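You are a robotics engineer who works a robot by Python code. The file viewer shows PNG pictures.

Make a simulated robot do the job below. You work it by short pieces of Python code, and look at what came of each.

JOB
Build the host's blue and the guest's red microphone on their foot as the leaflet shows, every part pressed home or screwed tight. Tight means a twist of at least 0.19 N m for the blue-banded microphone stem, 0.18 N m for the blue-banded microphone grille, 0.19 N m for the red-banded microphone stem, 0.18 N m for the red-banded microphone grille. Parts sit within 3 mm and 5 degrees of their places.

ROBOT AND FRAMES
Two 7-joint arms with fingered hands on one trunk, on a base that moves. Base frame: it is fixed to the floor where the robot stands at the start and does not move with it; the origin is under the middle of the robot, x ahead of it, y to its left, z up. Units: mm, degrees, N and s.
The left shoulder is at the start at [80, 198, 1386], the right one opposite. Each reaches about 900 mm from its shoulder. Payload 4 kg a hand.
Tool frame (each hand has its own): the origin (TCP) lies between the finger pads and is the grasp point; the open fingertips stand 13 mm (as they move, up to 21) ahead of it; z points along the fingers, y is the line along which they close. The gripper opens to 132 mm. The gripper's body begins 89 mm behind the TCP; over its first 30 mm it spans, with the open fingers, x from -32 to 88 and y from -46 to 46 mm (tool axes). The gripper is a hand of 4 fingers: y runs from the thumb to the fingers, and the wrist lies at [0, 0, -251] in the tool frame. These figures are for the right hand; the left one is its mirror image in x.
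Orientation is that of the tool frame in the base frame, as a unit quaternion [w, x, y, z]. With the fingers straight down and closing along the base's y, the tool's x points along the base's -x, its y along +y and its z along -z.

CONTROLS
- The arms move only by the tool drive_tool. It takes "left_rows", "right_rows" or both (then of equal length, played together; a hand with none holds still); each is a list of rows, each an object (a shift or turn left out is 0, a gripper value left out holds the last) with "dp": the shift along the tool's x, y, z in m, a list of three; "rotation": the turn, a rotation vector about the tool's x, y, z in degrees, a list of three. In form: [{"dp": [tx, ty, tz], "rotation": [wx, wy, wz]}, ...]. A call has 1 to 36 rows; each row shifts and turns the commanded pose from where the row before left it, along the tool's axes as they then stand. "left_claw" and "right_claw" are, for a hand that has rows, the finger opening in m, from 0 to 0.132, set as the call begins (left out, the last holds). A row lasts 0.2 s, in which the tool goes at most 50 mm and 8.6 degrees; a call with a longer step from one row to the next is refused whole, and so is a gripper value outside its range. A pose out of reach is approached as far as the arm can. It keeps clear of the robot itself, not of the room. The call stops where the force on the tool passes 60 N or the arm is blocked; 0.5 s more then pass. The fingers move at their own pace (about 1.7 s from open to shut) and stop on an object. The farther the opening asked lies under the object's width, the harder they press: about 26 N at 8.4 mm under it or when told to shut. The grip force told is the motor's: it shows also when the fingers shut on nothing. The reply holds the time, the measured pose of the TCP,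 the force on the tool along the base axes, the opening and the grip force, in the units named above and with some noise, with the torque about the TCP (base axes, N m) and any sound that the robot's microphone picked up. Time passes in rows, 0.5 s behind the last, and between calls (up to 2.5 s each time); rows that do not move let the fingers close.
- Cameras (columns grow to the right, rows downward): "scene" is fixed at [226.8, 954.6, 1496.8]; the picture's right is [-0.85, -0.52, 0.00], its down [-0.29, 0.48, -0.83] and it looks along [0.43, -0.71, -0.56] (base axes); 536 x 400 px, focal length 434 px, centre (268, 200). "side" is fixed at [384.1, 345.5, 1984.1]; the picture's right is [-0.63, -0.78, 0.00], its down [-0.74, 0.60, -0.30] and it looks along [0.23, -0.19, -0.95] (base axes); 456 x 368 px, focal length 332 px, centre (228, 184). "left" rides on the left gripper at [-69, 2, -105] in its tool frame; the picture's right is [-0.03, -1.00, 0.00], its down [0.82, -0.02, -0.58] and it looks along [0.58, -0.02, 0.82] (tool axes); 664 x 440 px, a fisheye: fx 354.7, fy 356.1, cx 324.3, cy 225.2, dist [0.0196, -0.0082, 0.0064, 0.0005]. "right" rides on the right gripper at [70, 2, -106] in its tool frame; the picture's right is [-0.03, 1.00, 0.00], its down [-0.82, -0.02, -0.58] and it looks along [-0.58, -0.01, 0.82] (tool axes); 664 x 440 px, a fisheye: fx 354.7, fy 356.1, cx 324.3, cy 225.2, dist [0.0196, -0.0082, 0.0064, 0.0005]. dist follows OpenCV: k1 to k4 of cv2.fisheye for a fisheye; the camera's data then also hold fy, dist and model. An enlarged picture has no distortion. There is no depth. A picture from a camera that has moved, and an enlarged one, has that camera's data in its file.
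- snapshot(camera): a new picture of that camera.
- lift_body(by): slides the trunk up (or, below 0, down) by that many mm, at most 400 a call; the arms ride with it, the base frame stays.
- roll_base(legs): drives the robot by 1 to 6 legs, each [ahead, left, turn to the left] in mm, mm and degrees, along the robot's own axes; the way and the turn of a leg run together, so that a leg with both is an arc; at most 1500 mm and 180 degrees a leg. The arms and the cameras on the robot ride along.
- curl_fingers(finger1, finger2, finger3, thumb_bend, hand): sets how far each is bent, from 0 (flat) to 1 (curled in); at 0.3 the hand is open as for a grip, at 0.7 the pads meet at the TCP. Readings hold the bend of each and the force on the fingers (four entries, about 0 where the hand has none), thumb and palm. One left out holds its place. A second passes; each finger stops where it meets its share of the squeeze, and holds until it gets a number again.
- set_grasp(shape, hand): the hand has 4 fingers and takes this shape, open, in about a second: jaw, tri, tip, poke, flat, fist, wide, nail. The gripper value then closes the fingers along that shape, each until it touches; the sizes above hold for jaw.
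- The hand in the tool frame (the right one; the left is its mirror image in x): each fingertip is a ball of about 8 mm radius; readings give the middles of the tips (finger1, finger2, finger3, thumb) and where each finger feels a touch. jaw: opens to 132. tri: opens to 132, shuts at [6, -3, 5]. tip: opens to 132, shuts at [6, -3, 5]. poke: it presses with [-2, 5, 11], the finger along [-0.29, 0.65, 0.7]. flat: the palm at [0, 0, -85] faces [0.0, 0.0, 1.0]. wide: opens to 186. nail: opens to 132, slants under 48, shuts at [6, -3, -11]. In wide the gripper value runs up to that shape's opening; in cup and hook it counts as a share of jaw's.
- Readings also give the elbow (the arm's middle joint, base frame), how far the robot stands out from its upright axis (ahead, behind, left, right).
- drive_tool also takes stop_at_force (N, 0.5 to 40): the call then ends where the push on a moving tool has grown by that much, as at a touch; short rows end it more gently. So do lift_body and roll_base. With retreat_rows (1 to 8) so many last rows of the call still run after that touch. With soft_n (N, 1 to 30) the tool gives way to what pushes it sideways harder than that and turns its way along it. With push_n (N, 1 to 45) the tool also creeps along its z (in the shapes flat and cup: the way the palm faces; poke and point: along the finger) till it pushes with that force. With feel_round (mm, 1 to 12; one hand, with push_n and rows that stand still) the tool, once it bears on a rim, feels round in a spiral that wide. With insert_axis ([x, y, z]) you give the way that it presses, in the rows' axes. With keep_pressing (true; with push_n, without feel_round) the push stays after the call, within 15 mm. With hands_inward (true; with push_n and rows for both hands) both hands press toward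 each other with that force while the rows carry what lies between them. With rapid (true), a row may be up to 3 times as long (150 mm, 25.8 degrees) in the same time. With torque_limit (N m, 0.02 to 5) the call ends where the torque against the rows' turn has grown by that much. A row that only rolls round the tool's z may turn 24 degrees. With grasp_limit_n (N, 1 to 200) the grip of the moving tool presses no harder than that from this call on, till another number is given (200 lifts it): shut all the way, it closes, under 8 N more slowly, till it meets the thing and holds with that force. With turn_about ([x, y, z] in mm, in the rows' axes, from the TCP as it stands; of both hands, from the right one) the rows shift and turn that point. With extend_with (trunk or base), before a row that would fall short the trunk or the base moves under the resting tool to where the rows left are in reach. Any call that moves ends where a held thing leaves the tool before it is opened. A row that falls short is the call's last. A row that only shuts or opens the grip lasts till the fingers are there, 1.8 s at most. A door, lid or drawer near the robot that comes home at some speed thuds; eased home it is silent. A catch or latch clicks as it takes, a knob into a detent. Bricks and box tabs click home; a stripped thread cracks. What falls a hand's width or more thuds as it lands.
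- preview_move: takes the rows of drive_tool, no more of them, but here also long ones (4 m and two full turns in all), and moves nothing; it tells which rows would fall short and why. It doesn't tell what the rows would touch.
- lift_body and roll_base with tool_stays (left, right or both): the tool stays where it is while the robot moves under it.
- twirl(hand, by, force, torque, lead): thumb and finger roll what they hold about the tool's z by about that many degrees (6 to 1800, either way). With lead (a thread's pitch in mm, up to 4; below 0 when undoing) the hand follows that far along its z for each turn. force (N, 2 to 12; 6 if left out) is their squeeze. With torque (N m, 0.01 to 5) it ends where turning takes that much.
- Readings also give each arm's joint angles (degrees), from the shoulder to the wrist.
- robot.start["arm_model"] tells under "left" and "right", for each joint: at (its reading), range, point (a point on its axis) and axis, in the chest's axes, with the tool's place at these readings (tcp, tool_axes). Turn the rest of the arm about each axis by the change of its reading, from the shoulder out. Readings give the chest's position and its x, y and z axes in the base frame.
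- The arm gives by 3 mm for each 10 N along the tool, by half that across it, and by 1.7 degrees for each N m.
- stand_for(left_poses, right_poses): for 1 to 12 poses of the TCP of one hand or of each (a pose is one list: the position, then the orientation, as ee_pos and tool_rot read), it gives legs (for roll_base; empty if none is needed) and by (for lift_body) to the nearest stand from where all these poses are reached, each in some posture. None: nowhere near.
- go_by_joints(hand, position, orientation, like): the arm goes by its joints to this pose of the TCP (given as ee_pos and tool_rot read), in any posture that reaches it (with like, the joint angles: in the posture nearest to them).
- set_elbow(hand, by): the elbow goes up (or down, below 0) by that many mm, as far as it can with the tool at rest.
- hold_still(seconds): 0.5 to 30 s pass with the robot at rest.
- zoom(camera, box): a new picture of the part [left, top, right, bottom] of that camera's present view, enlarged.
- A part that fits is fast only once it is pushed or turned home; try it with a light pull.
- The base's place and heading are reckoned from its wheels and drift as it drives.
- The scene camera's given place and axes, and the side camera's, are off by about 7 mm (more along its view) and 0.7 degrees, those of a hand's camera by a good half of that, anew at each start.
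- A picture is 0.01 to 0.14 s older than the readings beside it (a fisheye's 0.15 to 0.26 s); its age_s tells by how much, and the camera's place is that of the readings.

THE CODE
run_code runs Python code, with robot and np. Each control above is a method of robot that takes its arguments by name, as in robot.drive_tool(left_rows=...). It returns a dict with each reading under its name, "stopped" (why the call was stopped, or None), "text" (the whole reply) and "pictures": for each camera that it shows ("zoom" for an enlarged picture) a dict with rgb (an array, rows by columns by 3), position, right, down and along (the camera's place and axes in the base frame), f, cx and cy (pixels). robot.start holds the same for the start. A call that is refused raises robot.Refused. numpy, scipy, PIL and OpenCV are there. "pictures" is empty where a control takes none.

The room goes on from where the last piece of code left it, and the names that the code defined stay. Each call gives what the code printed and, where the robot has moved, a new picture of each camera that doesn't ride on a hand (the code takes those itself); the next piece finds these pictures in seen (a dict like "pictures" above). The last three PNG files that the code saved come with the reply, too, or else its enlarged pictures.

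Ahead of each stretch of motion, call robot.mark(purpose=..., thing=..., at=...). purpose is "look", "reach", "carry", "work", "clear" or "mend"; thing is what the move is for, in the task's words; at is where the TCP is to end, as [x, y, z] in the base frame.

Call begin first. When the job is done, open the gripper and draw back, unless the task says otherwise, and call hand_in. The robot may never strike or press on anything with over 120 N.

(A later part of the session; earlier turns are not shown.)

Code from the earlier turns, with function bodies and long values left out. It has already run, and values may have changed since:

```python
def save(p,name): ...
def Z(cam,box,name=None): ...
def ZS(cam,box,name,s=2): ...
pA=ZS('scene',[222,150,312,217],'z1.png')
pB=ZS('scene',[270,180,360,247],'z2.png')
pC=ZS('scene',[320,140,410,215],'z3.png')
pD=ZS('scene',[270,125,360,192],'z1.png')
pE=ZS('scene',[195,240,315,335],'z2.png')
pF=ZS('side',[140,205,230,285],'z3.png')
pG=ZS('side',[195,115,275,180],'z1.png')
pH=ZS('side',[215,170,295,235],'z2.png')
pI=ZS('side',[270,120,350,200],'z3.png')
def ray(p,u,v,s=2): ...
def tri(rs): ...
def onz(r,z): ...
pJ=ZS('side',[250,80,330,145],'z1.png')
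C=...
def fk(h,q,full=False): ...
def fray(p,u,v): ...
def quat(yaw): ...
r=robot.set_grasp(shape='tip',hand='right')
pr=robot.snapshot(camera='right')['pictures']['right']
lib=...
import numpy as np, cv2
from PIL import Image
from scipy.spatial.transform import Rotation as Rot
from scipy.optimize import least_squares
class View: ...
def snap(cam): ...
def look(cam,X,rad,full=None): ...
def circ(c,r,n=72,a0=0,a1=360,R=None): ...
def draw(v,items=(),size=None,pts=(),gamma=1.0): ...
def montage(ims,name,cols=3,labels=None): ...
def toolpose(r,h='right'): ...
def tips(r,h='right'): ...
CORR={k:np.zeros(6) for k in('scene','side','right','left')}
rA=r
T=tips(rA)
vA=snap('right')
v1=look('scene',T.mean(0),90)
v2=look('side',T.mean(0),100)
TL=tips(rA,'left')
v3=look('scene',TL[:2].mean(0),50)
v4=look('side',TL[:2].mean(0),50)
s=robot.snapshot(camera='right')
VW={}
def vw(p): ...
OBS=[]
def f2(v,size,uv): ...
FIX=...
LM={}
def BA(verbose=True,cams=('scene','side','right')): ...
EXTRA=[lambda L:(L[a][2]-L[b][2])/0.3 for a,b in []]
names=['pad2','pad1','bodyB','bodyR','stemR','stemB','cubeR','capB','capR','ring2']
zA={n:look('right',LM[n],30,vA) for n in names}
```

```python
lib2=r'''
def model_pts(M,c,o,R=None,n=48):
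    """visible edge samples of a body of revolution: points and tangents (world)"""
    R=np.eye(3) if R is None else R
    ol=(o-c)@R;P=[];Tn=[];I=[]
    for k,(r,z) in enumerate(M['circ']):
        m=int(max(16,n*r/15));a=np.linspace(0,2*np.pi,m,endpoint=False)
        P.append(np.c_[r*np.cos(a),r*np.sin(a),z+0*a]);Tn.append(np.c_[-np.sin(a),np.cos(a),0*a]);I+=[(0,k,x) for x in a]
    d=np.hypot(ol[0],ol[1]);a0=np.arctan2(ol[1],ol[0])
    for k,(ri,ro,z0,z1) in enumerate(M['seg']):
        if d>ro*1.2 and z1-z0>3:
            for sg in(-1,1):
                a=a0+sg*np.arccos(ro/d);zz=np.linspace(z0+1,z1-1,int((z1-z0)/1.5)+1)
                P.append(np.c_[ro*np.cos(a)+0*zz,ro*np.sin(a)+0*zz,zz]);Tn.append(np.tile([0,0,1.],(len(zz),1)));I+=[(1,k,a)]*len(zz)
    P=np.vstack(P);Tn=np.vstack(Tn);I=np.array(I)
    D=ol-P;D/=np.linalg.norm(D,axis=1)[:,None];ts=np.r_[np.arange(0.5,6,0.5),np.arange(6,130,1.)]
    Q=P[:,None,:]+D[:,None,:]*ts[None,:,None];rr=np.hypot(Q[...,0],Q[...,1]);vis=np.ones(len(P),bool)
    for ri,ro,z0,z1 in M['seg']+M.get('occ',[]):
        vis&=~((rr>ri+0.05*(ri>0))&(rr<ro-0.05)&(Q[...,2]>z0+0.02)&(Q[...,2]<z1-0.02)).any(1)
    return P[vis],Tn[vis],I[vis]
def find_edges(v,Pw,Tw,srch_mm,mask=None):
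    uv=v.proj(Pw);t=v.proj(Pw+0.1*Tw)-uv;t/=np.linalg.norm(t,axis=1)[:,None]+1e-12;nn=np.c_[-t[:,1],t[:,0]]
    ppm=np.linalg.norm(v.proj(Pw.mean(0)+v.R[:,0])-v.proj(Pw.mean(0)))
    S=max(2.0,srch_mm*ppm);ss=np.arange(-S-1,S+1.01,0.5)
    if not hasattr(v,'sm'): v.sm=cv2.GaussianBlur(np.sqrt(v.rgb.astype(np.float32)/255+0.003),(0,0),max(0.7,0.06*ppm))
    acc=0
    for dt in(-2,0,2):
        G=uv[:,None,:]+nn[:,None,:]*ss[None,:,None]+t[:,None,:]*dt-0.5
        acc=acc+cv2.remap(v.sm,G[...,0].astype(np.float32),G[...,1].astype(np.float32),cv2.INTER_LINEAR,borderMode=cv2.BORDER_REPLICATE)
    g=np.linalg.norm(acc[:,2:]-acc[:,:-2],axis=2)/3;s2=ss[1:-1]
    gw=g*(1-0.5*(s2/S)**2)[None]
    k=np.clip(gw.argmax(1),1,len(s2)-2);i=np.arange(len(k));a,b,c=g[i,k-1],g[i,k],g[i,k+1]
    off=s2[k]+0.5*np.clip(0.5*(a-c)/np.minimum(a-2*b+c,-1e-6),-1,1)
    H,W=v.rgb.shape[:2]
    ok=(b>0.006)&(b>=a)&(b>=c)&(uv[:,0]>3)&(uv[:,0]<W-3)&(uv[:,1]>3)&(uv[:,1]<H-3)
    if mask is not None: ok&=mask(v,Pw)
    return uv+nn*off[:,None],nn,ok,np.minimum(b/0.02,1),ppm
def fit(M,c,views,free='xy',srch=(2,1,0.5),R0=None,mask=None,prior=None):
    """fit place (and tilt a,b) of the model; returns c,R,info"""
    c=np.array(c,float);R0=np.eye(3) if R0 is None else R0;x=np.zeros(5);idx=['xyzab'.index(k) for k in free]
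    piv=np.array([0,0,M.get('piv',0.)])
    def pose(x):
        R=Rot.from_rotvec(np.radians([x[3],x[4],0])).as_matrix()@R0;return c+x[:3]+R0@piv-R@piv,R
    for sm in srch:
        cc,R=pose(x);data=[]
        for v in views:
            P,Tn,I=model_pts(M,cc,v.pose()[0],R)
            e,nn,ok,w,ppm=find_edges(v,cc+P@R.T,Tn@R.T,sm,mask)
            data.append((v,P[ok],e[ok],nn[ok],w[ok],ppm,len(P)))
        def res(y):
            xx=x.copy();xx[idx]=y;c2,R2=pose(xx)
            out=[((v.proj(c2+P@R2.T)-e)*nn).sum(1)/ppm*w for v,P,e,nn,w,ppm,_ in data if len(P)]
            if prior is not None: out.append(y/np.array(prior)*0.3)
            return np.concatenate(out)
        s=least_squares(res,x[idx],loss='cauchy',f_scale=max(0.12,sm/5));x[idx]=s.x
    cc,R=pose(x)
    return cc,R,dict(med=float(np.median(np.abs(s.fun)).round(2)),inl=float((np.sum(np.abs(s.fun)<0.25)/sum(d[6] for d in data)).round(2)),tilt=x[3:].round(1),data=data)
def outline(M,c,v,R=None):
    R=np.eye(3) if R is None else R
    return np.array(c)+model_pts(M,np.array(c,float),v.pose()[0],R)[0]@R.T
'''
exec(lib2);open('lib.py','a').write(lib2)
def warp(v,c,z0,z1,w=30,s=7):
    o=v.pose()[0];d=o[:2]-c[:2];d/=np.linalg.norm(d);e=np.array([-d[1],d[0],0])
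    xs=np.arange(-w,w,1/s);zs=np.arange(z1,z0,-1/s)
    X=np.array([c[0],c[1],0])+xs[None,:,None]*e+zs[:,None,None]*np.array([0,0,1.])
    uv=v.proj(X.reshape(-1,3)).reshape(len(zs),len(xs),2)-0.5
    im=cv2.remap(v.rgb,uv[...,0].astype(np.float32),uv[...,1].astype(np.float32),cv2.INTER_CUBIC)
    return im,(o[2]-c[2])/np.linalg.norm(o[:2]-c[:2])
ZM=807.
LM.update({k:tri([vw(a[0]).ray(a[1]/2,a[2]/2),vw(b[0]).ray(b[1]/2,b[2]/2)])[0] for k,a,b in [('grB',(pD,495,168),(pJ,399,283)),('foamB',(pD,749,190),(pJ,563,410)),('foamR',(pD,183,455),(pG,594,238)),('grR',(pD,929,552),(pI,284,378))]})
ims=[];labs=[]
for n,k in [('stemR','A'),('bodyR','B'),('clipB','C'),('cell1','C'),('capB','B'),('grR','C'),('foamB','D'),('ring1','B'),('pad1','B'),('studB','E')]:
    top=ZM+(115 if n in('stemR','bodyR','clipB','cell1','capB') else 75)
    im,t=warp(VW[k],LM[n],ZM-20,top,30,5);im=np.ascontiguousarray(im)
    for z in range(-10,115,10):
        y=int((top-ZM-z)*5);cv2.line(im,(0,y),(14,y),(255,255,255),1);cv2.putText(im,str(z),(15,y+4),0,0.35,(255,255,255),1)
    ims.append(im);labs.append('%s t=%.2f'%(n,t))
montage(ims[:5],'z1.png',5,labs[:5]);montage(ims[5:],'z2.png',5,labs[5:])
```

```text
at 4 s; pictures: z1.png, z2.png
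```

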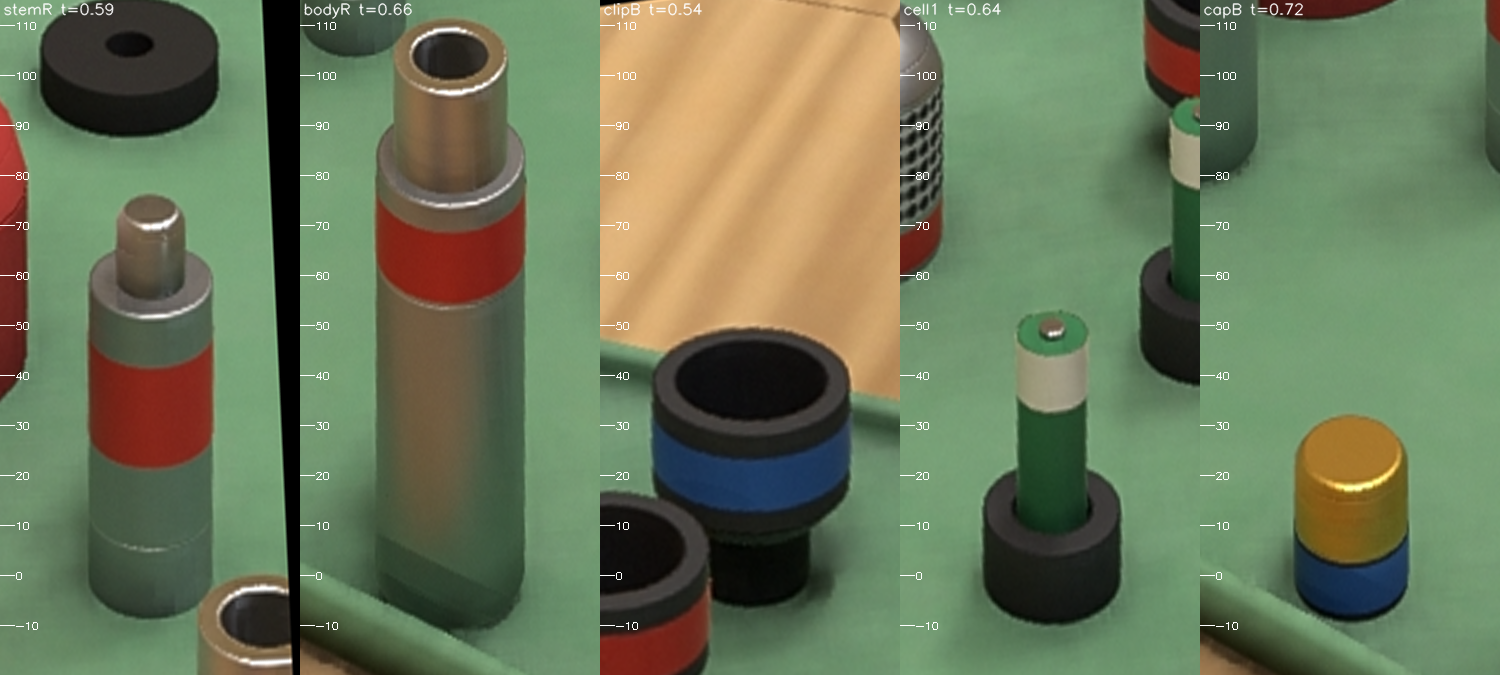

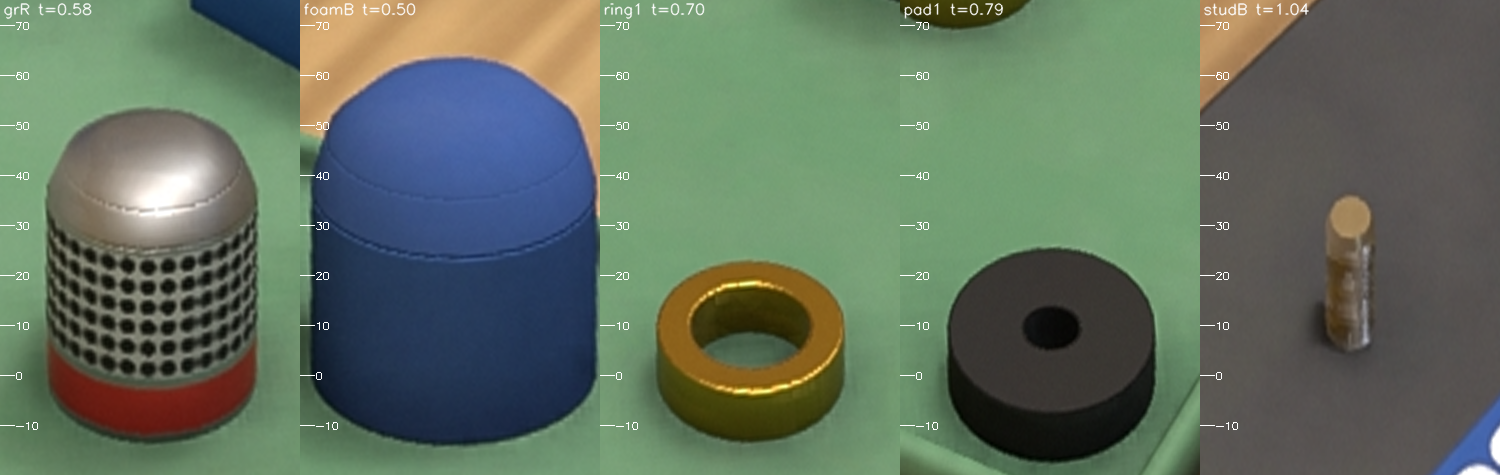

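```python
MOD=dict(
 pad=dict(seg=[(5.7,20.8,0,10)],circ=[(20.8,10),(20.8,0),(5.7,10),(5.7,0)],h=10),
 ring=dict(seg=[(12,18.6,0,10)],circ=[(18.6,10),(18.6,0),(12,10),(12,0)],h=10),
 stem=dict(seg=[(0,12.4,0,59.5),(0,6.8,59.5,73)],circ=[(12.4,0),(12.4,30),(12.4,50),(12.4,59.3),(5.5,74)],h=74),
 body=dict(seg=[(0,14.9,0,84.5),(7.6,11.4,84.5,105)],occ=[],circ=[(14.9,0.3),(14.9,65.3),(14.9,79.8),(14.9,84.3),(11.3,105),(7.7,105)],h=105),
 clip=dict(seg=[(0,11.6,0,19.7),(15.4,19.8,19.7,40)],occ=[(0,16,18,22)],circ=[(11.6,0),(19.8,24.3),(19.8,35),(19.8,40),(15.4,40)],h=40),
 cell=dict(seg=[(0,7.1,14,49.5)],occ=[(0,13.7,0,13)],circ=[(7.1,49.5),(7.1,38),(2.3,50.3)],h=49.5),
 cap=dict(seg=[(0,11.3,0,24)],circ=[(11.3,0),(11.3,11),(11.0,24.6)],h=25.5),
 gr=dict(seg=[(0,21,0,37)],occ=[(0,19,37,44)],circ=[(21,0),(21,10.5)],h=50),
 foam=dict(seg=[(0,28.6,0,38)],occ=[(0,26,38,48)],circ=[(28.6,0),(28.6,38)],h=58),
 stud=dict(seg=[(0,4.8,0,21.5)],circ=[(4.1,22)],h=22),
 cube=dict(seg=[],occ=[(15.5,24,0,40)],circ=[(15.5,40),(15.5,0)],h=40))
kind=lambda n:n[:-1]
WH=dict(stemB='AG',stemR='AG',bodyB='AG',pad2='ADGJ',cubeR='AG',bodyR='BH',capB='BH',ring1='BH',pad1='BH',cell1='CIH',cell2='CI',clipR='CI',clipB='CI',cubeB='CIJ',studB='EF',studR='EF',capR='DJ',ring2='DJ',grB='DJ',foamB='DJ',foamR='DG',grR='DCI')
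BOT={}
ims=[];labs=[]
def crop(v,c,M,items,size=220,R=None):
    P=np.vstack([circ(np.array(c)+[0,0,z],max(r for r,_ in M['circ'])+4,12) for z in (0,M['h'])]);uv=v.proj(P)
    m=(uv.min(0)+uv.max(0))/2;h=(uv.max(0)-uv.min(0)).max()/2+4
    import copy
    w=copy.copy(v);s=size/(2*h);A=np.array([[s,0,-(m[0]-h)*s+0.5*s-0.5],[0,s,-(m[1]-h)*s+0.5*s-0.5]])
    w.rgb=cv2.warpAffine(v.rgb,A,(size,size),flags=cv2.INTER_CUBIC);w.f=v.f*s;w.fy=v.fy*s;w.cx=(v.cx-(m[0]-h))*s;w.cy=(v.cy-(m[1]-h))*s
    return draw(w,items,gamma=0.75)
for n,ks in WH.items():
    M=MOD[kind(n)];c=LM[n]-[0,0,M['h']]
    if kind(n) in('gr','foam'): c[2]=806.3
    vs=[VW[k] for k in ks]
    c,R,inf=fit(M,c,vs,'xyz' if kind(n) not in('gr','foam') else 'xy',(2,1,0.6));BOT[n]=c
    print(n,c.round(1),inf['med'],inf['inl'])
    if n in('stemR','bodyR','clipB','cell1','capB','grR','foamB','ring1','pad1','studB','cubeR','cubeB'):
        for v in (vs[0],vs[-1]): ims.append(crop(v,c,M,[outline(M,c,v)],250));labs.append(n)
montage(ims,'z1.png',6,labs)
```

```text
stemB [812.6 110.5 806.7] 0.14 0.59
stemR [701.    6.2 806.8] 0.1 0.66
bodyB [771.3  42.8 806.4] 0.15 0.53
pad2 [ 784.4 -147.4  806.5] 0.12 0.64
cubeR [870.4  74.7 806.3] 0.12 0.81
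bodyR [607.4 148.7 806.4] 0.14 0.56
capB [674.9 141.3 807. ] 0.13 0.57
ring1 [594.3  44.8 806.7] 0.11 0.59
pad1 [533.6 144.5 806.7] 0.13 0.77
cell1 [531.   -7.4 806. ] 0.22 0.48
cell2 [522.  -86.  806.2] 0.25 0.41
clipR [ 534.8 -152.9  805.5] 0.15 0.58
clipB [ 522.6 -217.2  805.4] 0.15 0.57
cubeB [ 610.9 -237.3  806. ] 0.07 0.73
studB [621.7 457.2 816.5] 0.21 0.3
studR [605.2 308.8 816.5] 0.29 0.28
capR [ 873.9 -226.   807.6] 0.2 0.45
ring2 [ 865.1 -161.7  806. ] 0.12 0.63
grB [ 798.  -236.2  806.3] 0.2 0.48
foamB [ 723.6 -243.7  806.3] 0.11 0.74
foamR [783.6 -34.9 806.3] 0.08 0.58
grR [607.9 -98.8 806.3] 0.1 0.65
at 4 s; pictures: z1.png
```

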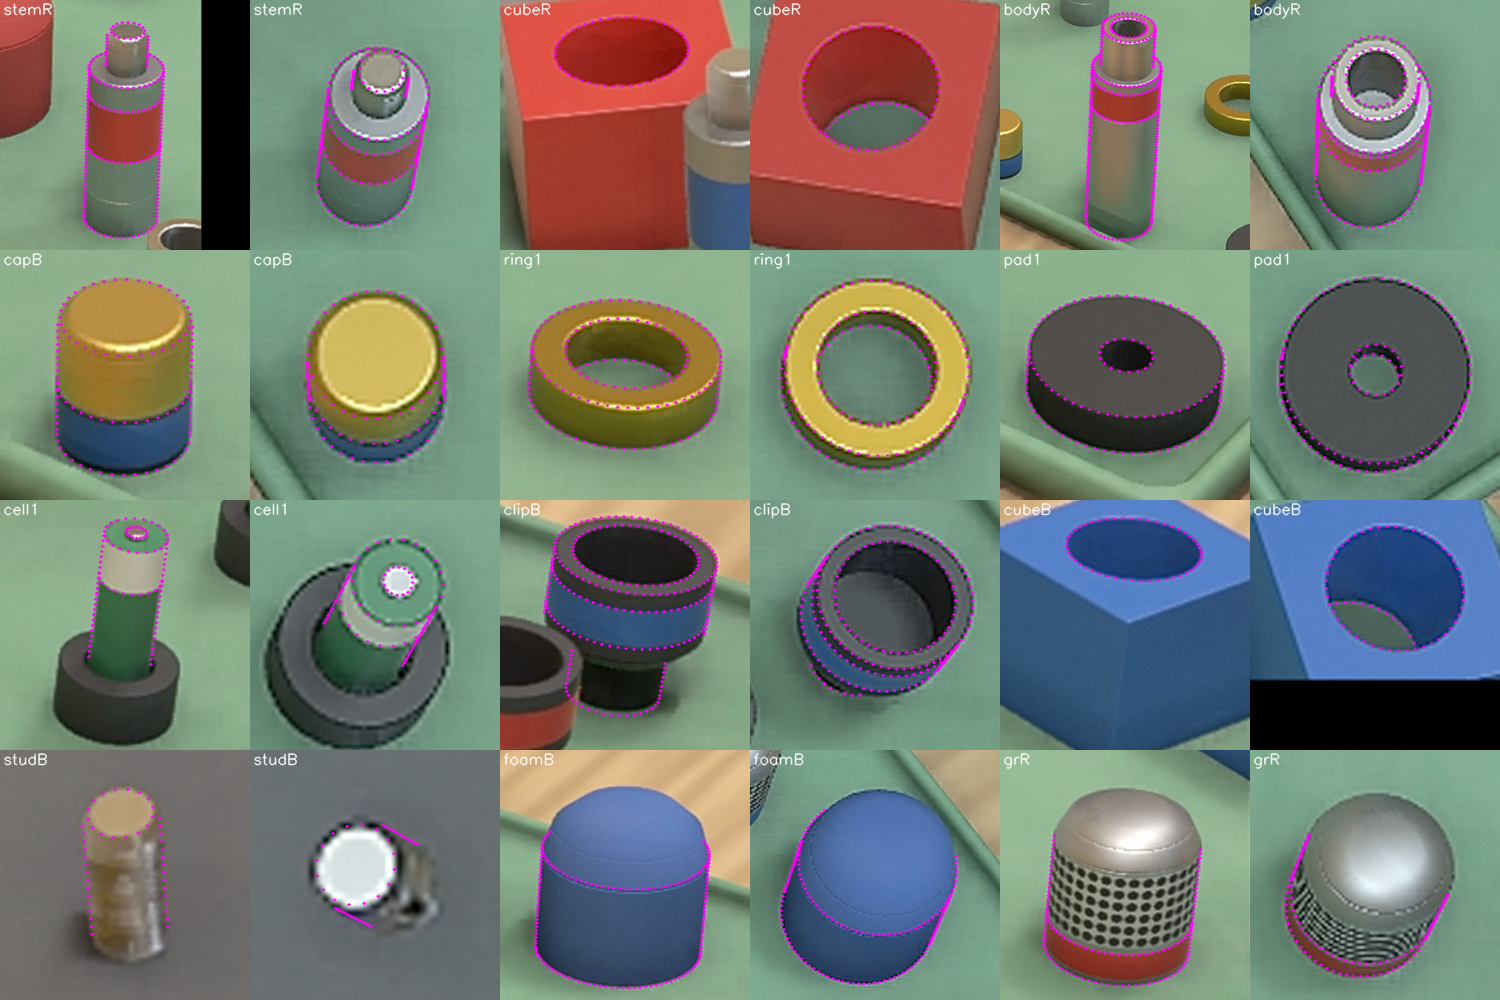

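```python
lib3=r'''
def EBA(srch=(1.0,0.5),verbose=True):
    """joint edge adjustment of cameras and part places. EV: list of (name,view)"""
    cams=('scene','side','right');names=sorted({n for n,_ in EV})
    sig={'scene':[9]*3+[0.7]*3,'side':[9]*3+[0.7]*3,'right':[3,3,3,.4,.4,.4]}
    for sm in srch:
        data=[]
        for n,v in EV:
            M=MOD[kind(n)];P,Tn,I=model_pts(M,BOT[n],v.pose()[0])
            e,nn,ok,w,ppm=find_edges(v,BOT[n]+P,Tn,sm,getattr(v,'mask',None))
            if ok.sum()<8: continue
            # reduce to a weighted set
            sg=(0.25 if v.cam!='right' else 0.15)*np.sqrt(max(ok.sum(),20)/6)
            data.append((n,v,P[ok],e[ok],nn[ok],w[ok],ppm,sg))
        x0=np.concatenate([CORR[c] for c in cams]+[BOT[n] for n in names]);ni={n:18+3*i for i,n in enumerate(names)};ci={c:6*i for i,c in enumerate(cams)}
        mat=[n for n in names if kind(n) in('pad','ring','stem','body','cube','gr','foam','cap','clip')]
        def rd(d,x):
            n,v,P,e,nn,w,ppm,sg=d
            return ((v.proj(x[ni[n]:ni[n]+3]+P,x[ci[v.cam]:ci[v.cam]+6])-e)*nn).sum(1)/ppm
        def rp(x):
            zs=np.array([x[ni[n]+2] for n in mat])
            out=[(v.proj(X,x[ci[v.cam]:ci[v.cam]+6])[0]-uv)/s for X,v,uv,s in FIX]+[x[ci[c]:ci[c]+6]/sig[c] for c in cams]+[(zs-zs.mean())/0.4]
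            out+=[np.atleast_1d(f(lambda n:x[ni[n]:ni[n]+3],zs.mean())) for f in EXT]
            return np.concatenate(out)
        x=x0.copy()
        for it in range(6):
            Hs=np.zeros((len(x),len(x)));g=np.zeros(len(x));meds=[]
            for d in data:
                r=rd(d,x);idx=list(range(ci[d[1].cam],ci[d[1].cam]+6))+list(range(ni[d[0]],ni[d[0]]+3));J=np.zeros((len(r),9))
                for j,k in enumerate(idx):
                    x2=x.copy();x2[k]+=1e-3;J[:,j]=(rd(d,x2)-r)/1e-3
                W=d[5]**2/(1+(r/max(0.2,sm/3))**2)/d[7]**2
                Hs[np.ix_(idx,idx)]+=J.T@(J*W[:,None]);g[idx]+=J.T@(W*r);meds.append(np.median(np.abs(r)))
            r=rp(x);J=np.array([(rp(x+1e-3*np.eye(len(x))[k])-r)/1e-3 for k in range(len(x))]).T
            Hs+=J.T@J;g+=J.T@r;x=x-np.linalg.solve(Hs+1e-6*np.eye(len(x)),g)
        for c in cams: CORR[c]=x[ci[c]:ci[c]+6].copy()
        for n in names: BOT[n]=x[ni[n]:ni[n]+3].copy()
    sd=np.sqrt(np.diag(np.linalg.inv(Hs)))
    if verbose:
        for c in cams: print(c,CORR[c].round(2),sd[ci[c]:ci[c]+6].round(2))
        print('median',np.median(meds).round(2),'bad',[(d[0],d[1].cam,round(m,2)) for d,m in zip(data,meds) if m>0.27])
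        print({n:BOT[n].round(1).tolist() for n in names} if verbose>1 else '', 'mat z',np.mean([BOT[n][2] for n in mat]).round(2))
def Rdown(yaw): return (Rot.from_euler('z',yaw,degrees=True)*Rot.from_quat([0,1,0,0])).as_matrix()
def yawof(R): return np.degrees(np.arctan2(-R[1,0],-R[0,0]))
ST={}
def upd(r,show=True):
    ST['r']=r
    if show: rep(r)
    return r
def rep(r,h='right'):
    p,R=toolpose(r,h);tilt=np.degrees(np.arccos(np.clip(-R[2,2],-1,1)))
    print('t',r['t'],'p',p.round(1),'yaw %.1f tilt %.1f'%(yawof(R),tilt),'F',r[h+'_ft_force'],'T',r[h+'_wrist_torque'],'w',r[h+'_width'],'g',r[h+'_grasp_force'],'ff',r[h+'_finger forces'],'J7',r[h+'_joint angles'][6],'chest',r['chest position'][2],'| stop:',r['stopped'])
    known=('t:','left_','right_','trunk travel','robot x','stands out','chest ')
    ex=[l for l in r['text'].split('\n') if not l.startswith(known) or 'touch' in l.split(':')[0] or 'mean' in l.split(':')[0]]
    if ex: print('   ',' / '.join(ex))
def path(wps,yaw=None,vmax=45,acc=16,blend=35,start=None,h='right',yspan=(0,1),Rend=None,vend=5):
    """rows through waypoints with rounded corners and eased speed"""
    p0,R0=start or toolpose(ST['r'],h);P=[p0]+[np.array(w,float) for w in wps];pts=[P[0]]
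    for i in range(1,len(P)-1):
        a=P[i-1]-P[i];b=P[i+1]-P[i];la=np.linalg.norm(a);lb=np.linalg.norm(b)
        d=min(blend,la*(0.5 if i>1 else 0.6),lb*(0.5 if i<len(P)-2 else 0.6));A=P[i]+a/la*d;B=P[i]+b/lb*d
        pts+=[(1-t)**2*A+2*t*(1-t)*P[i]+t*t*B for t in np.linspace(0,1,12)]
    pts=np.array(pts+[P[-1]]);s=np.r_[0,np.cumsum(np.linalg.norm(np.diff(pts,axis=0),axis=1))];L=s[-1]
    y0=yawof(R0);dy=0 if yaw is None else (yaw-y0+180)%360-180
    if yaw is not None and ST.get('longway'): dy-=360*np.sign(dy)
    R1=Rdown(y0+dy) if Rend is None else Rend
    e0=Rot.from_matrix(Rdown(y0).T@R0).as_rotvec();e1=Rot.from_matrix(Rdown(y0+dy).T@R1).as_rotvec()
    for n in range(1,37):
        k=np.arange(n);v=np.minimum(np.minimum(vmax,acc*(k+0.7)),vend+acc*0.8*(n-1-k))
        if v.sum()<L and n<36: continue
        ss=np.cumsum(v)/v.sum()*L;u=np.clip(((k+1)/n-yspan[0])/(yspan[1]-yspan[0]),0,1);u=0.6*u+0.4*u*u*(3-2*u)
        if np.abs(np.diff(np.r_[0,u])).max()*(abs(dy)+np.degrees(np.linalg.norm(e1-e0)))<=8.3: break
    rows=[];p,R=p0,R0
    for si,ui in zip(ss,u):
        q=np.array([np.interp(si,s,pts[:,j]) for j in range(3)]);Rn=Rdown(y0+dy*ui)@Rot.from_rotvec(e0+(e1-e0)*ui).as_matrix()
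        rows.append({'dp':(R.T@(q-p)/1000).tolist(),'rotation':np.degrees(Rot.from_matrix(R.T@Rn).as_rotvec()).tolist()});p,R=q,Rn
    return rows
STILL={'dp':[0,0,0]}
def go(wps,yaw=None,claw=None,still=0,kw={},h='right',**k):
    rows=path(wps,yaw,h=h,**k)+[STILL]*still
    a={h+'_rows':rows};a.update(kw)
    if claw is not None: a[h+'_claw']=claw/1000
    return upd(robot.drive_tool(**a))
def prev(wps,yaw=None,h='right',**k):
    print(robot.preview_move(**{h+'_rows':path(wps,yaw,h=h,**k)})['text'])
'''
exec(lib3);open('lib.py','a').write(lib3)
EXT=[]
EV=[(n,VW[k]) for n,ks in WH.items() for k in ks]
for n in ['grB','foamR']: zA[n]=look('right',BOT[n]+[0,0,25],45,vA)
for n in ['bodyB','stemB']: zA[n]=look('right',BOT[n]+[0,0,50],45,vA)
EV+=[(n,v) for n,v in zA.items()]
EBA((2.5,1.5,1,0.5),2)
montage([crop(v,BOT[n],MOD[kind(n)],[outline(MOD[kind(n)],BOT[n],v)],250) for n,v in zA.items()],'z1.png',6,list(zA))
def ortho(v,c,w,z,s=4):
    xs=np.arange(w,-w,-1/s);X=np.stack(np.broadcast_arrays(c[0]+xs[:,None],c[1]+xs[None,:],z),-1)
    uv=v.proj(X.reshape(-1,3)).reshape(len(xs),len(xs),2)-0.5
    return cv2.remap(v.rgb,uv[...,0].astype(np.float32),uv[...,1].astype(np.float32),cv2.INTER_CUBIC)
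montage([ortho(VW['H'],BOT['pad1'],60,809),ortho(VW['B'],BOT['pad1'],60,809)],'z2.png')
ST['r']=rA
prev([[560,135,990],[534,144,930]],20)
```

```text
scene [ 4.44 -4.92 -4.38 -0.12 -0.77  0.13] [4.1  1.26 1.35 0.04 0.19 0.14]
side [-9.93  0.69  3.97  0.26 -0.75 -0.47] [2.38 1.96 1.4  0.09 0.1  0.22]
right [-1.86  4.03 -2.46  0.58 -0.12  0.33] [0.77 0.6  1.01 0.06 0.14 0.19]
median 0.12 bad [('studB', 'side', np.float64(0.44)), ('studR', 'scene', np.float64(0.3))]
{'bodyB': [770.6, 43.2, 808.2], 'bodyR': [606.7, 149.2, 808.4], 'capB': [674.2, 141.7, 808.6], 'capR': [873.5, -226.0, 808.6], 'cell1': [530.3, -7.0, 808.1], 'cell2': [521.4, -85.7, 808.4], 'clipB': [521.8, -216.6, 808.2], 'clipR': [534.0, -152.3, 808.1], 'cubeB': [610.2, -237.0, 808.3], 'cubeR': [869.7, 75.2, 807.9], 'foamB': [722.9, -243.3, 808.5], 'foamR': [782.8, -34.4, 808.4], 'grB': [797.1, -235.2, 808.5], 'grR': [607.1, -98.1, 808.6], 'pad1': [532.9, 144.9, 808.6], 'pad2': [783.7, -147.1, 808.3], 'ring1': [593.5, 45.0, 808.5], 'ring2': [864.3, -161.1, 808.4], 'stemB': [811.8, 111.0, 808.3], 'stemR': [700.4, 6.4, 808.3], 'studB': [620.9, 457.6, 818.1], 'studR': [603.7, 310.6, 819.4]} mat z 808.38
every row is in reach
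right fingertips at the last pose, as now bent (base frame): [[491.0, 207.0, 926.0], [525.0, 219.0, 926.0], [576.0, 80.0, 926.0], [542.0, 68.0, 926.0]]
at 4 s; pictures: scene, side, z1.png, z2.png
```

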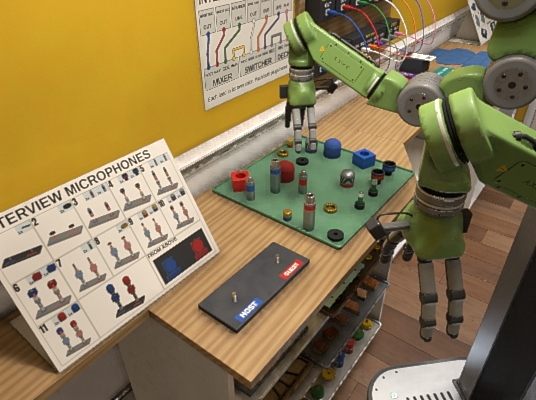

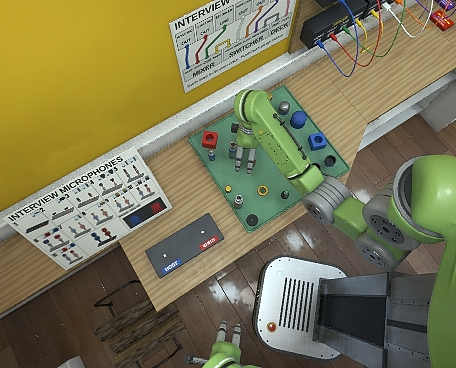

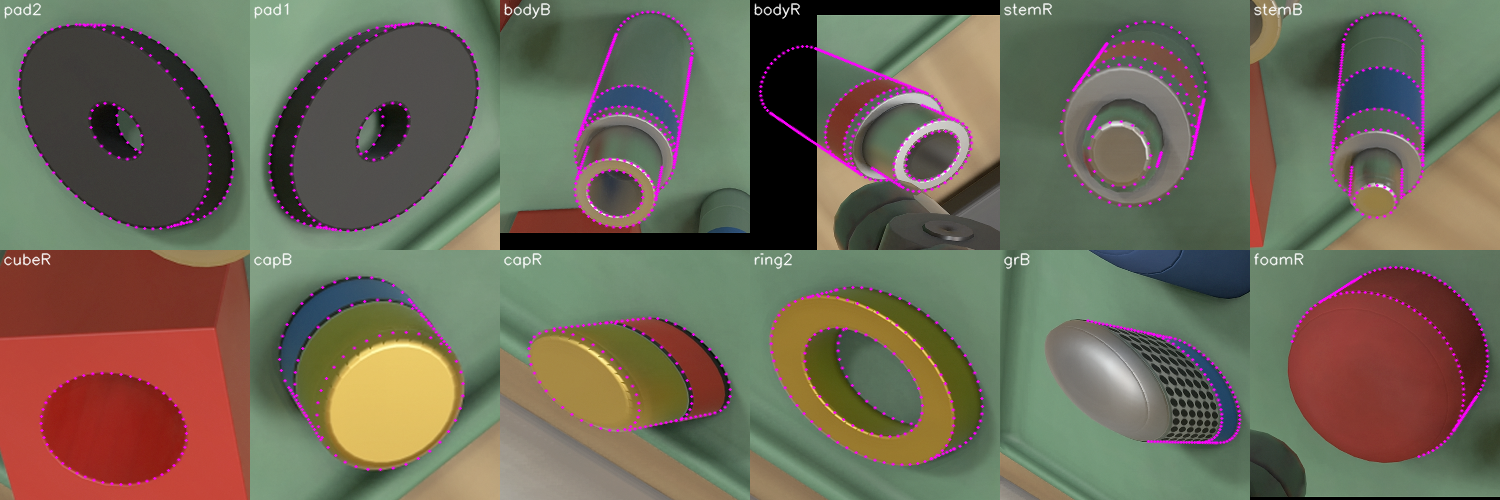

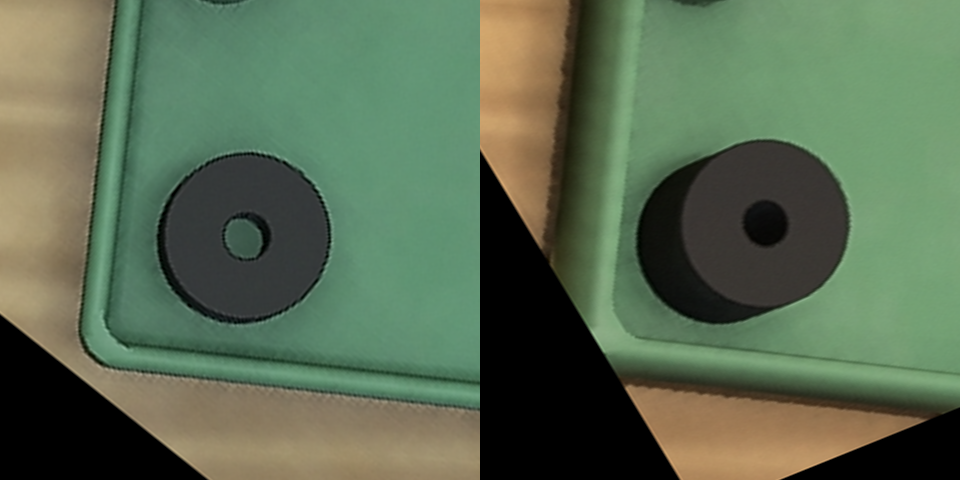

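```python
robot.mark(purpose='reach',thing='black washer for the guest stud',at=[533,145,822])
r=go([[560,128,1000],[533,145,945]],yaw=-7,claw=56,still=2)
print(r['right_fingertips'],r['right_bend'],r['right_joint angles'])
vB=snap('right');Image.fromarray(draw(vB,[t[None] for t in tips(r)]+[outline(MOD['pad'],BOT['pad1'],vB)],704)).save('z1.png')
v1=look('scene',toolpose(r)[0]+[0,0,40],90);Image.fromarray(draw(v1,[t[None] for t in tips(r)],600)).save('z2.png')
```

```text
t 5.8 p [574.3 118.2 995. ] yaw 12.6 tilt 0.1 F [0.4, -0.8, 0.5] T [0.02, 0.0, 0.0] w 64.8 g 1.8 ff [0.0, 0.1, 0.1, 0.0, 0.0, 0.1] J7 23.1 chest 1389.2 | stop: None
    right hand out of reach, approached as far as the arm can: row 5 (row 5: the arm would meet the robot's body; short by 20.0 mm and 3.0 degrees) / right joints allow a turn about the tool's z of: [140.0, 0.0]
[[17.9, 38.1, 6.0], [-18.2, 38.3, 6.2], [-17.6, -38.9, 5.8], [18.5, -43.4, 5.8]] [0.52, 0.52, 0.52, 0.47] [19.1, -40.9, 71.1, 88.1, 104.7, 164.9, 23.1]
at 6 s; pictures: scene, side, z1.png, z2.png
```

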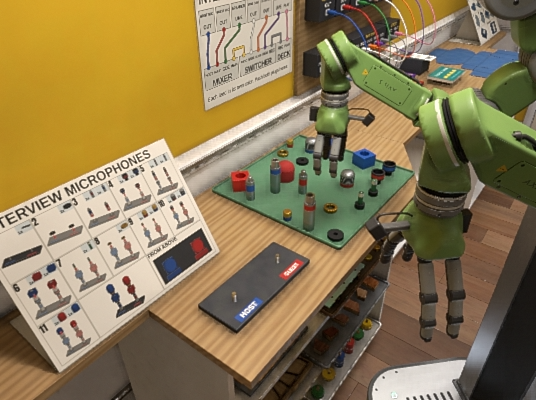

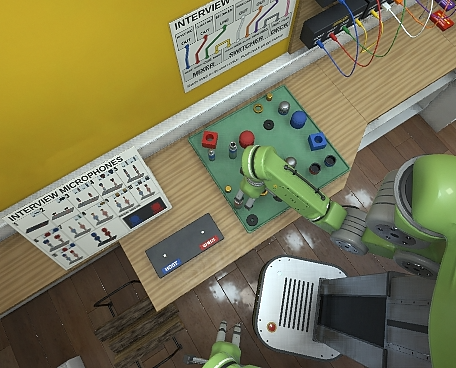

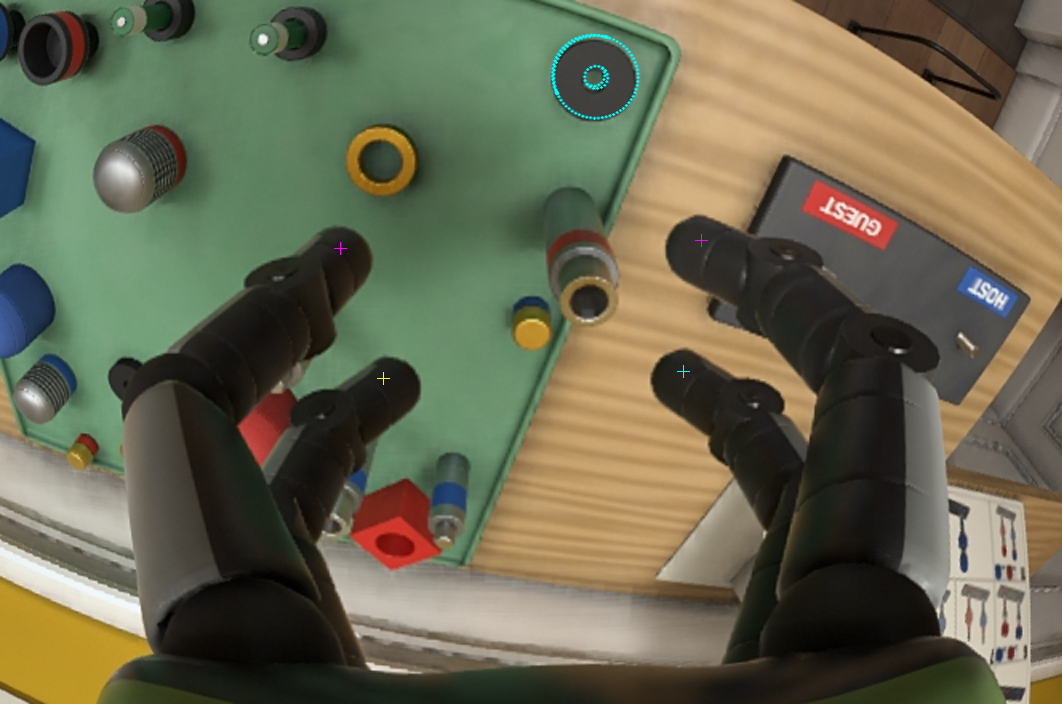

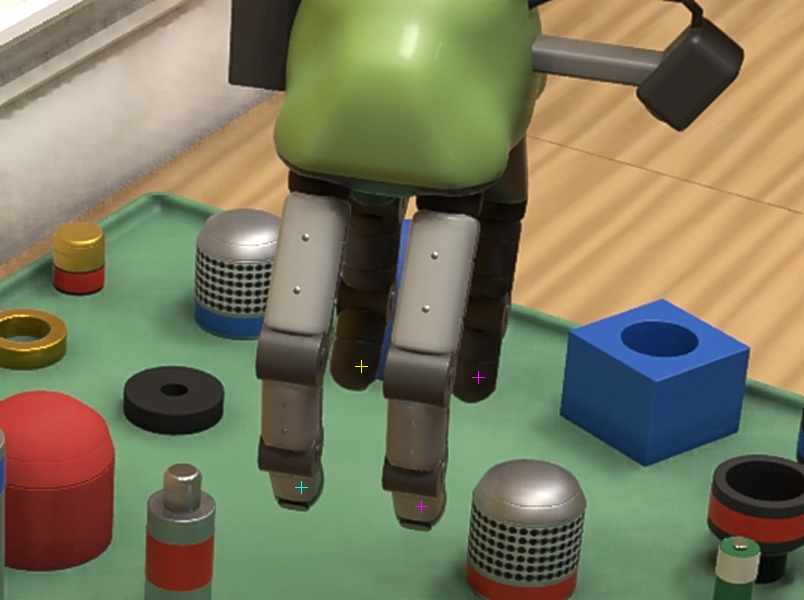

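```python
r=upd(robot.hold_still(seconds=0.5));print(r['right_fingertips'],r['right_bend'],r['right_joint angles'],r['right_elbow'])
for w,y in [([[540,140,960],[533,145,900],[533,145,822]],-7),([[533,145,945]],-7),([[533,145,945]],12),([[533,145,900]],-7),([[533,145,822]],-7),([[533,145,822]],83)]:
    print(w,y);prev(w,y)
```

```text
t 6.4 p [574.4 118.6 994.8] yaw 12.6 tilt 0.1 F [-0.3, 0.6, -0.3] T [-0.04, -0.01, 0.0] w 55.2 g 0.1 ff [0.1, 0.0, 0.1, 0.0, 0.1, 0.0] J7 23.0 chest 1389.2 | stop: None
    left_mean force: [0.11, 0.18, -0.25] / right_mean force: [0.02, -0.01, -0.38]
[[17.8, 35.1, 4.6], [-18.4, 34.7, 5.1], [-18.1, -35.1, 5.4], [18.0, -35.8, 4.4]] [0.53, 0.53, 0.53, 0.53] [19.2, -40.7, 71.1, 87.8, 104.8, 165.0, 23.0] [306.9, 13.5, 1133.2]
[[540, 140, 960], [533, 145, 900], [533, 145, 822]] -7
every row is in reach
right fingertips at the last pose, as now bent (base frame): [[519.0, 181.0, 817.0], [555.0, 177.0, 817.0], [546.0, 108.0, 817.0], [511.0, 111.0, 817.0]]
[[533, 145, 945]] -7
every row is in reach
right fingertips at the last pose, as now bent (base frame): [[519.0, 181.0, 940.0], [554.0, 177.0, 940.0], [546.0, 108.0, 940.0], [510.0, 111.0, 940.0]]
[[533, 145, 945]] 12
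every row is in reach
right fingertips at the last pose, as now bent (base frame): [[507.0, 175.0, 940.0], [542.0, 183.0, 940.0], [557.0, 114.0, 940.0], [522.0, 105.0, 940.0]]
[[533, 145, 900]] -7
every row is in reach
right fingertips at the last pose, as now bent (base frame): [[519.0, 181.0, 895.0], [554.0, 177.0, 895.0], [546.0, 108.0, 895.0], [510.0, 111.0, 895.0]]
[[533, 145, 822]] -7
every row is in reach
right fingertips at the last pose, as now bent (base frame): [[519.0, 181.0, 817.0], [555.0, 177.0, 817.0], [546.0, 108.0, 817.0], [511.0, 111.0, 817.0]]
[[533, 145, 822]] 83
every row is in reach
right fingertips at the last pose, as now bent (base frame): [[496.0, 131.0, 817.0], [500.0, 166.0, 817.0], [570.0, 158.0, 817.0], [566.0, 122.0, 817.0]]
at 6 s; pictures: scene, side
```

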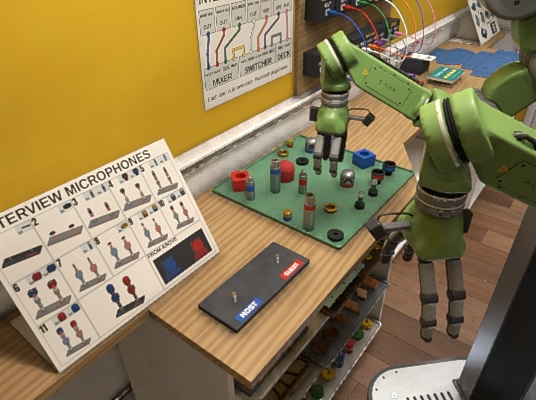

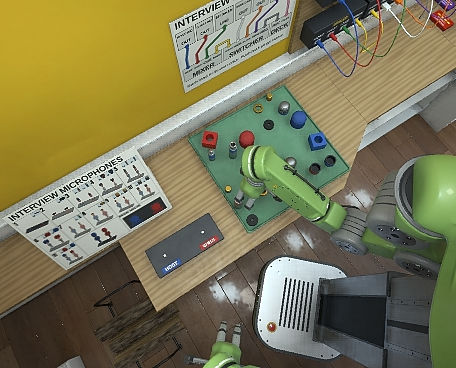

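```python
rB=ST['r'];vB=snap('right')
zB={n:look('right',BOT[n]+[0,0,MOD[kind(n)]['h']/2],max(28,MOD[kind(n)]['h']*0.5),vB) for n in ['pad1','ring1','cell1','clipR','grR','bodyR','capB','stemB','cubeR','grB','capR','studB']}
EV+=list(zB.items())
EBA((1.5,1,0.5),2)
montage([crop(v,BOT[n],MOD[kind(n)],[outline(MOD[kind(n)],BOT[n],v)],250) for n,v in zB.items()],'z1.png',6,list(zB))
def nomtips(r,h='right'):
    p,R=toolpose(r,h);w=np.abs(np.array(r[h+'_fingertips'])[:,1]).mean()
    return p+np.array([[18,w,5],[-18,w,5],[-18,-w,5],[18,-w,5]])@R.T
def sph(v,c,rad,n=60):
    d=c-v.pose()[0];L=np.linalg.norm(d);d=d/L;e=np.cross(d,[0,0,1.]);e/=np.linalg.norm(e);f=np.cross(d,e)
    a=np.linspace(0,2*np.pi,n,endpoint=False);rr=rad*np.sqrt(1-(rad/L)**2)
    return c-d*rad**2/L+rr*(np.cos(a)[:,None]*e+np.sin(a)[:,None]*f),-np.sin(a)[:,None]*e+np.cos(a)[:,None]*f
TB=nomtips(rB);zt=[look('right',t,20,vB) for t in TB]
montage([draw(v,[sph(v,t,8)[0],t[None]],400,gamma=0.6) for v,t in zip(zt,TB)],'z2.png',4)
```

```text
scene [ 4.69 -5.95 -2.76 -0.1  -0.75  0.17] [1.87 1.06 1.05 0.04 0.1  0.07]
side [-8.9   2.07  4.82  0.38 -0.76 -0.41] [1.7  1.44 1.27 0.06 0.08 0.12]
right [-2.33  2.87 -3.95  0.37 -0.24  0.33] [0.71 0.54 0.85 0.03 0.07 0.1 ]
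median 0.14 bad [('bodyR', 'side', np.float64(0.28)), ('ring1', 'scene', np.float64(0.3)), ('ring1', 'side', np.float64(0.36)), ('cell2', 'side', np.float64(0.28)), ('studB', 'side', np.float64(0.47)), ('studR', 'side', np.float64(0.31))]
{'bodyB': [770.6, 41.8, 809.2], 'bodyR': [606.8, 147.6, 809.3], 'capB': [674.4, 140.2, 809.7], 'capR': [873.5, -227.6, 809.7], 'cell1': [530.4, -7.8, 809.2], 'cell2': [521.5, -86.6, 809.4], 'clipB': [521.8, -217.4, 809.2], 'clipR': [534.0, -153.1, 809.1], 'cubeB': [610.1, -237.9, 809.3], 'cubeR': [869.8, 73.8, 808.8], 'foamB': [722.8, -244.5, 809.4], 'foamR': [782.8, -35.8, 809.4], 'grB': [796.9, -236.6, 809.5], 'grR': [607.2, -99.4, 809.5], 'pad1': [533.3, 143.5, 809.4], 'pad2': [783.7, -148.5, 809.3], 'ring1': [594.3, 44.0, 809.5], 'ring2': [864.4, -162.7, 809.4], 'stemB': [811.9, 109.4, 809.3], 'stemR': [700.4, 5.1, 809.3], 'studB': [621.8, 455.3, 818.1], 'studR': [604.0, 309.1, 820.5]} mat z 809.35
at 6 s; pictures: z1.png, z2.png
```

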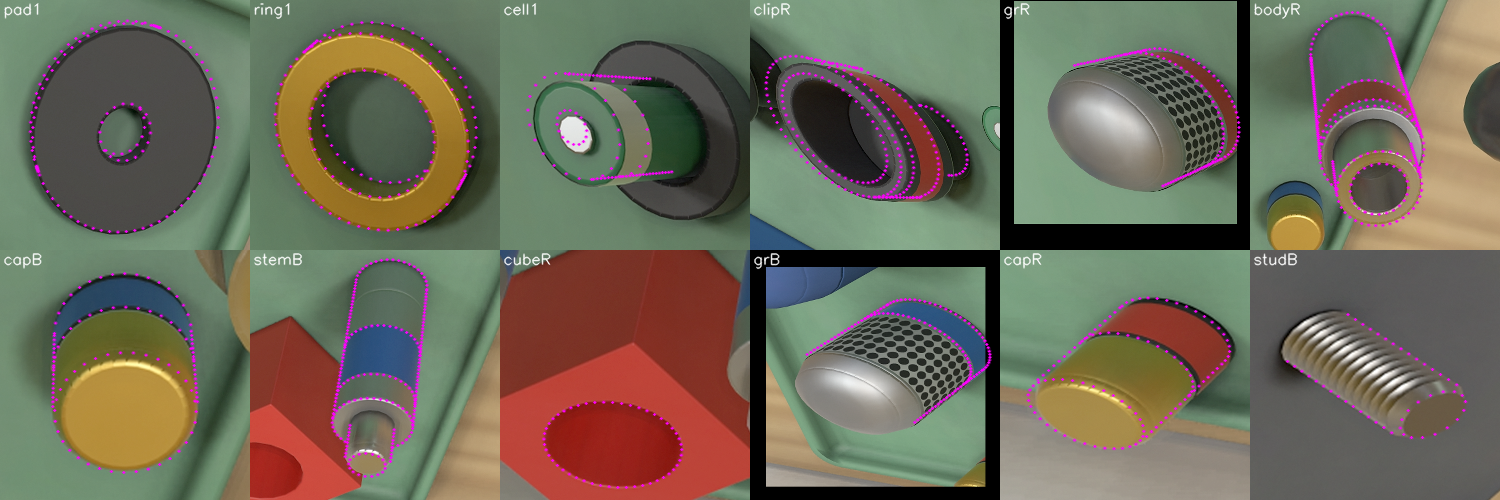

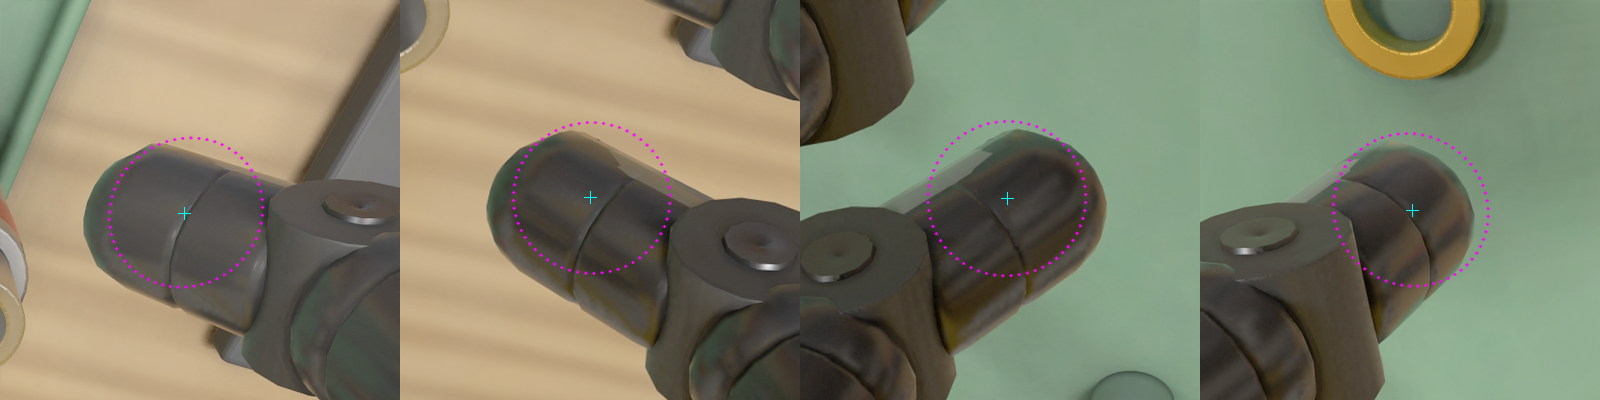

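```python
vB2=snap('right');print(vB.pos,vB2.pos)
zt2=[look('right',t,20,vB2) for t in TB]
montage([draw(v,[sph(v,t,8)[0],t[None]],400,gamma=0.6) for v,t in zip(zt2,TB)],'z2.png',4)
zB2={n:look('right',BOT[n]+[0,0,MOD[kind(n)]['h']/2],max(28,MOD[kind(n)]['h']*0.5),vB2) for n in zB}
for n in zB:
    M=MOD[kind(n)]
    a=fit(M,BOT[n],[zB[n]],'xy',(2.5,1.5,1,0.5));b=fit(M,BOT[n],[zB2[n]],'xy',(2.5,1.5,1,0.5))
    print(n,(a[0]-BOT[n]).round(2)[:2],a[2]['inl'],(b[0]-BOT[n]).round(2)[:2],b[2]['inl'])
for n in zA:
    M=MOD[kind(n)]
    a=fit(M,BOT[n],[zA[n]],'xy',(2.5,1.5,1,0.5));print('A',n,(a[0]-BOT[n]).round(2)[:2],a[2]['inl'])
```

```text
[ 507.5  103.7 1100.1] [ 507.5  103.7 1100.1]
pad1 [ 0.82 -0.12] 0.7 [ 0.82 -0.1 ] 0.67
ring1 [0.21 0.09] 0.72 [0.24 0.08] 0.7
cell1 [0.89 0.67] 0.8 [0.89 0.67] 0.78
clipR [1.11 1.94] 0.47 [1.13 1.94] 0.46
grR [1.29 0.06] 0.51 [1.25 0.08] 0.47
bodyR [0.31 0.07] 0.6 [0.3  0.05] 0.64
capB [ 0.26 -0.02] 0.6 [ 0.18 -0.03] 0.59
stemB [-0.04 -0.03] 0.69 [ 0.02 -0.03] 0.66
cubeR [-0.29  0.08] 0.92 [-0.28  0.07] 0.73
grB [0.16 1.31] 0.7 [0.14 1.32] 0.71
capR [-0.22  1.23] 0.51 [-0.26  1.26] 0.46
studB [0.05 0.09] 0.78 [-0.    0.07] 0.78
A pad2 [-0.   -0.01] 0.93
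A pad1 [ 0. -0.] 0.86
A bodyB [-0.14 -0.06] 0.68
A bodyR [-0.1   0.08] 0.47
A stemR [-0.28 -0.05] 0.67
A stemB [0.01 0.  ] 0.62
A cubeR [0.34 0.05] 0.8
A capB [-0.09  0.06] 0.56
A capR [0.   0.03] 0.56
A ring2 [ 0.06 -0.03] 0.66
A grB [-0.04  0.01] 0.75
A foamR [-0.07 -0.  ] 0.9
at 6 s; pictures: z2.png
```

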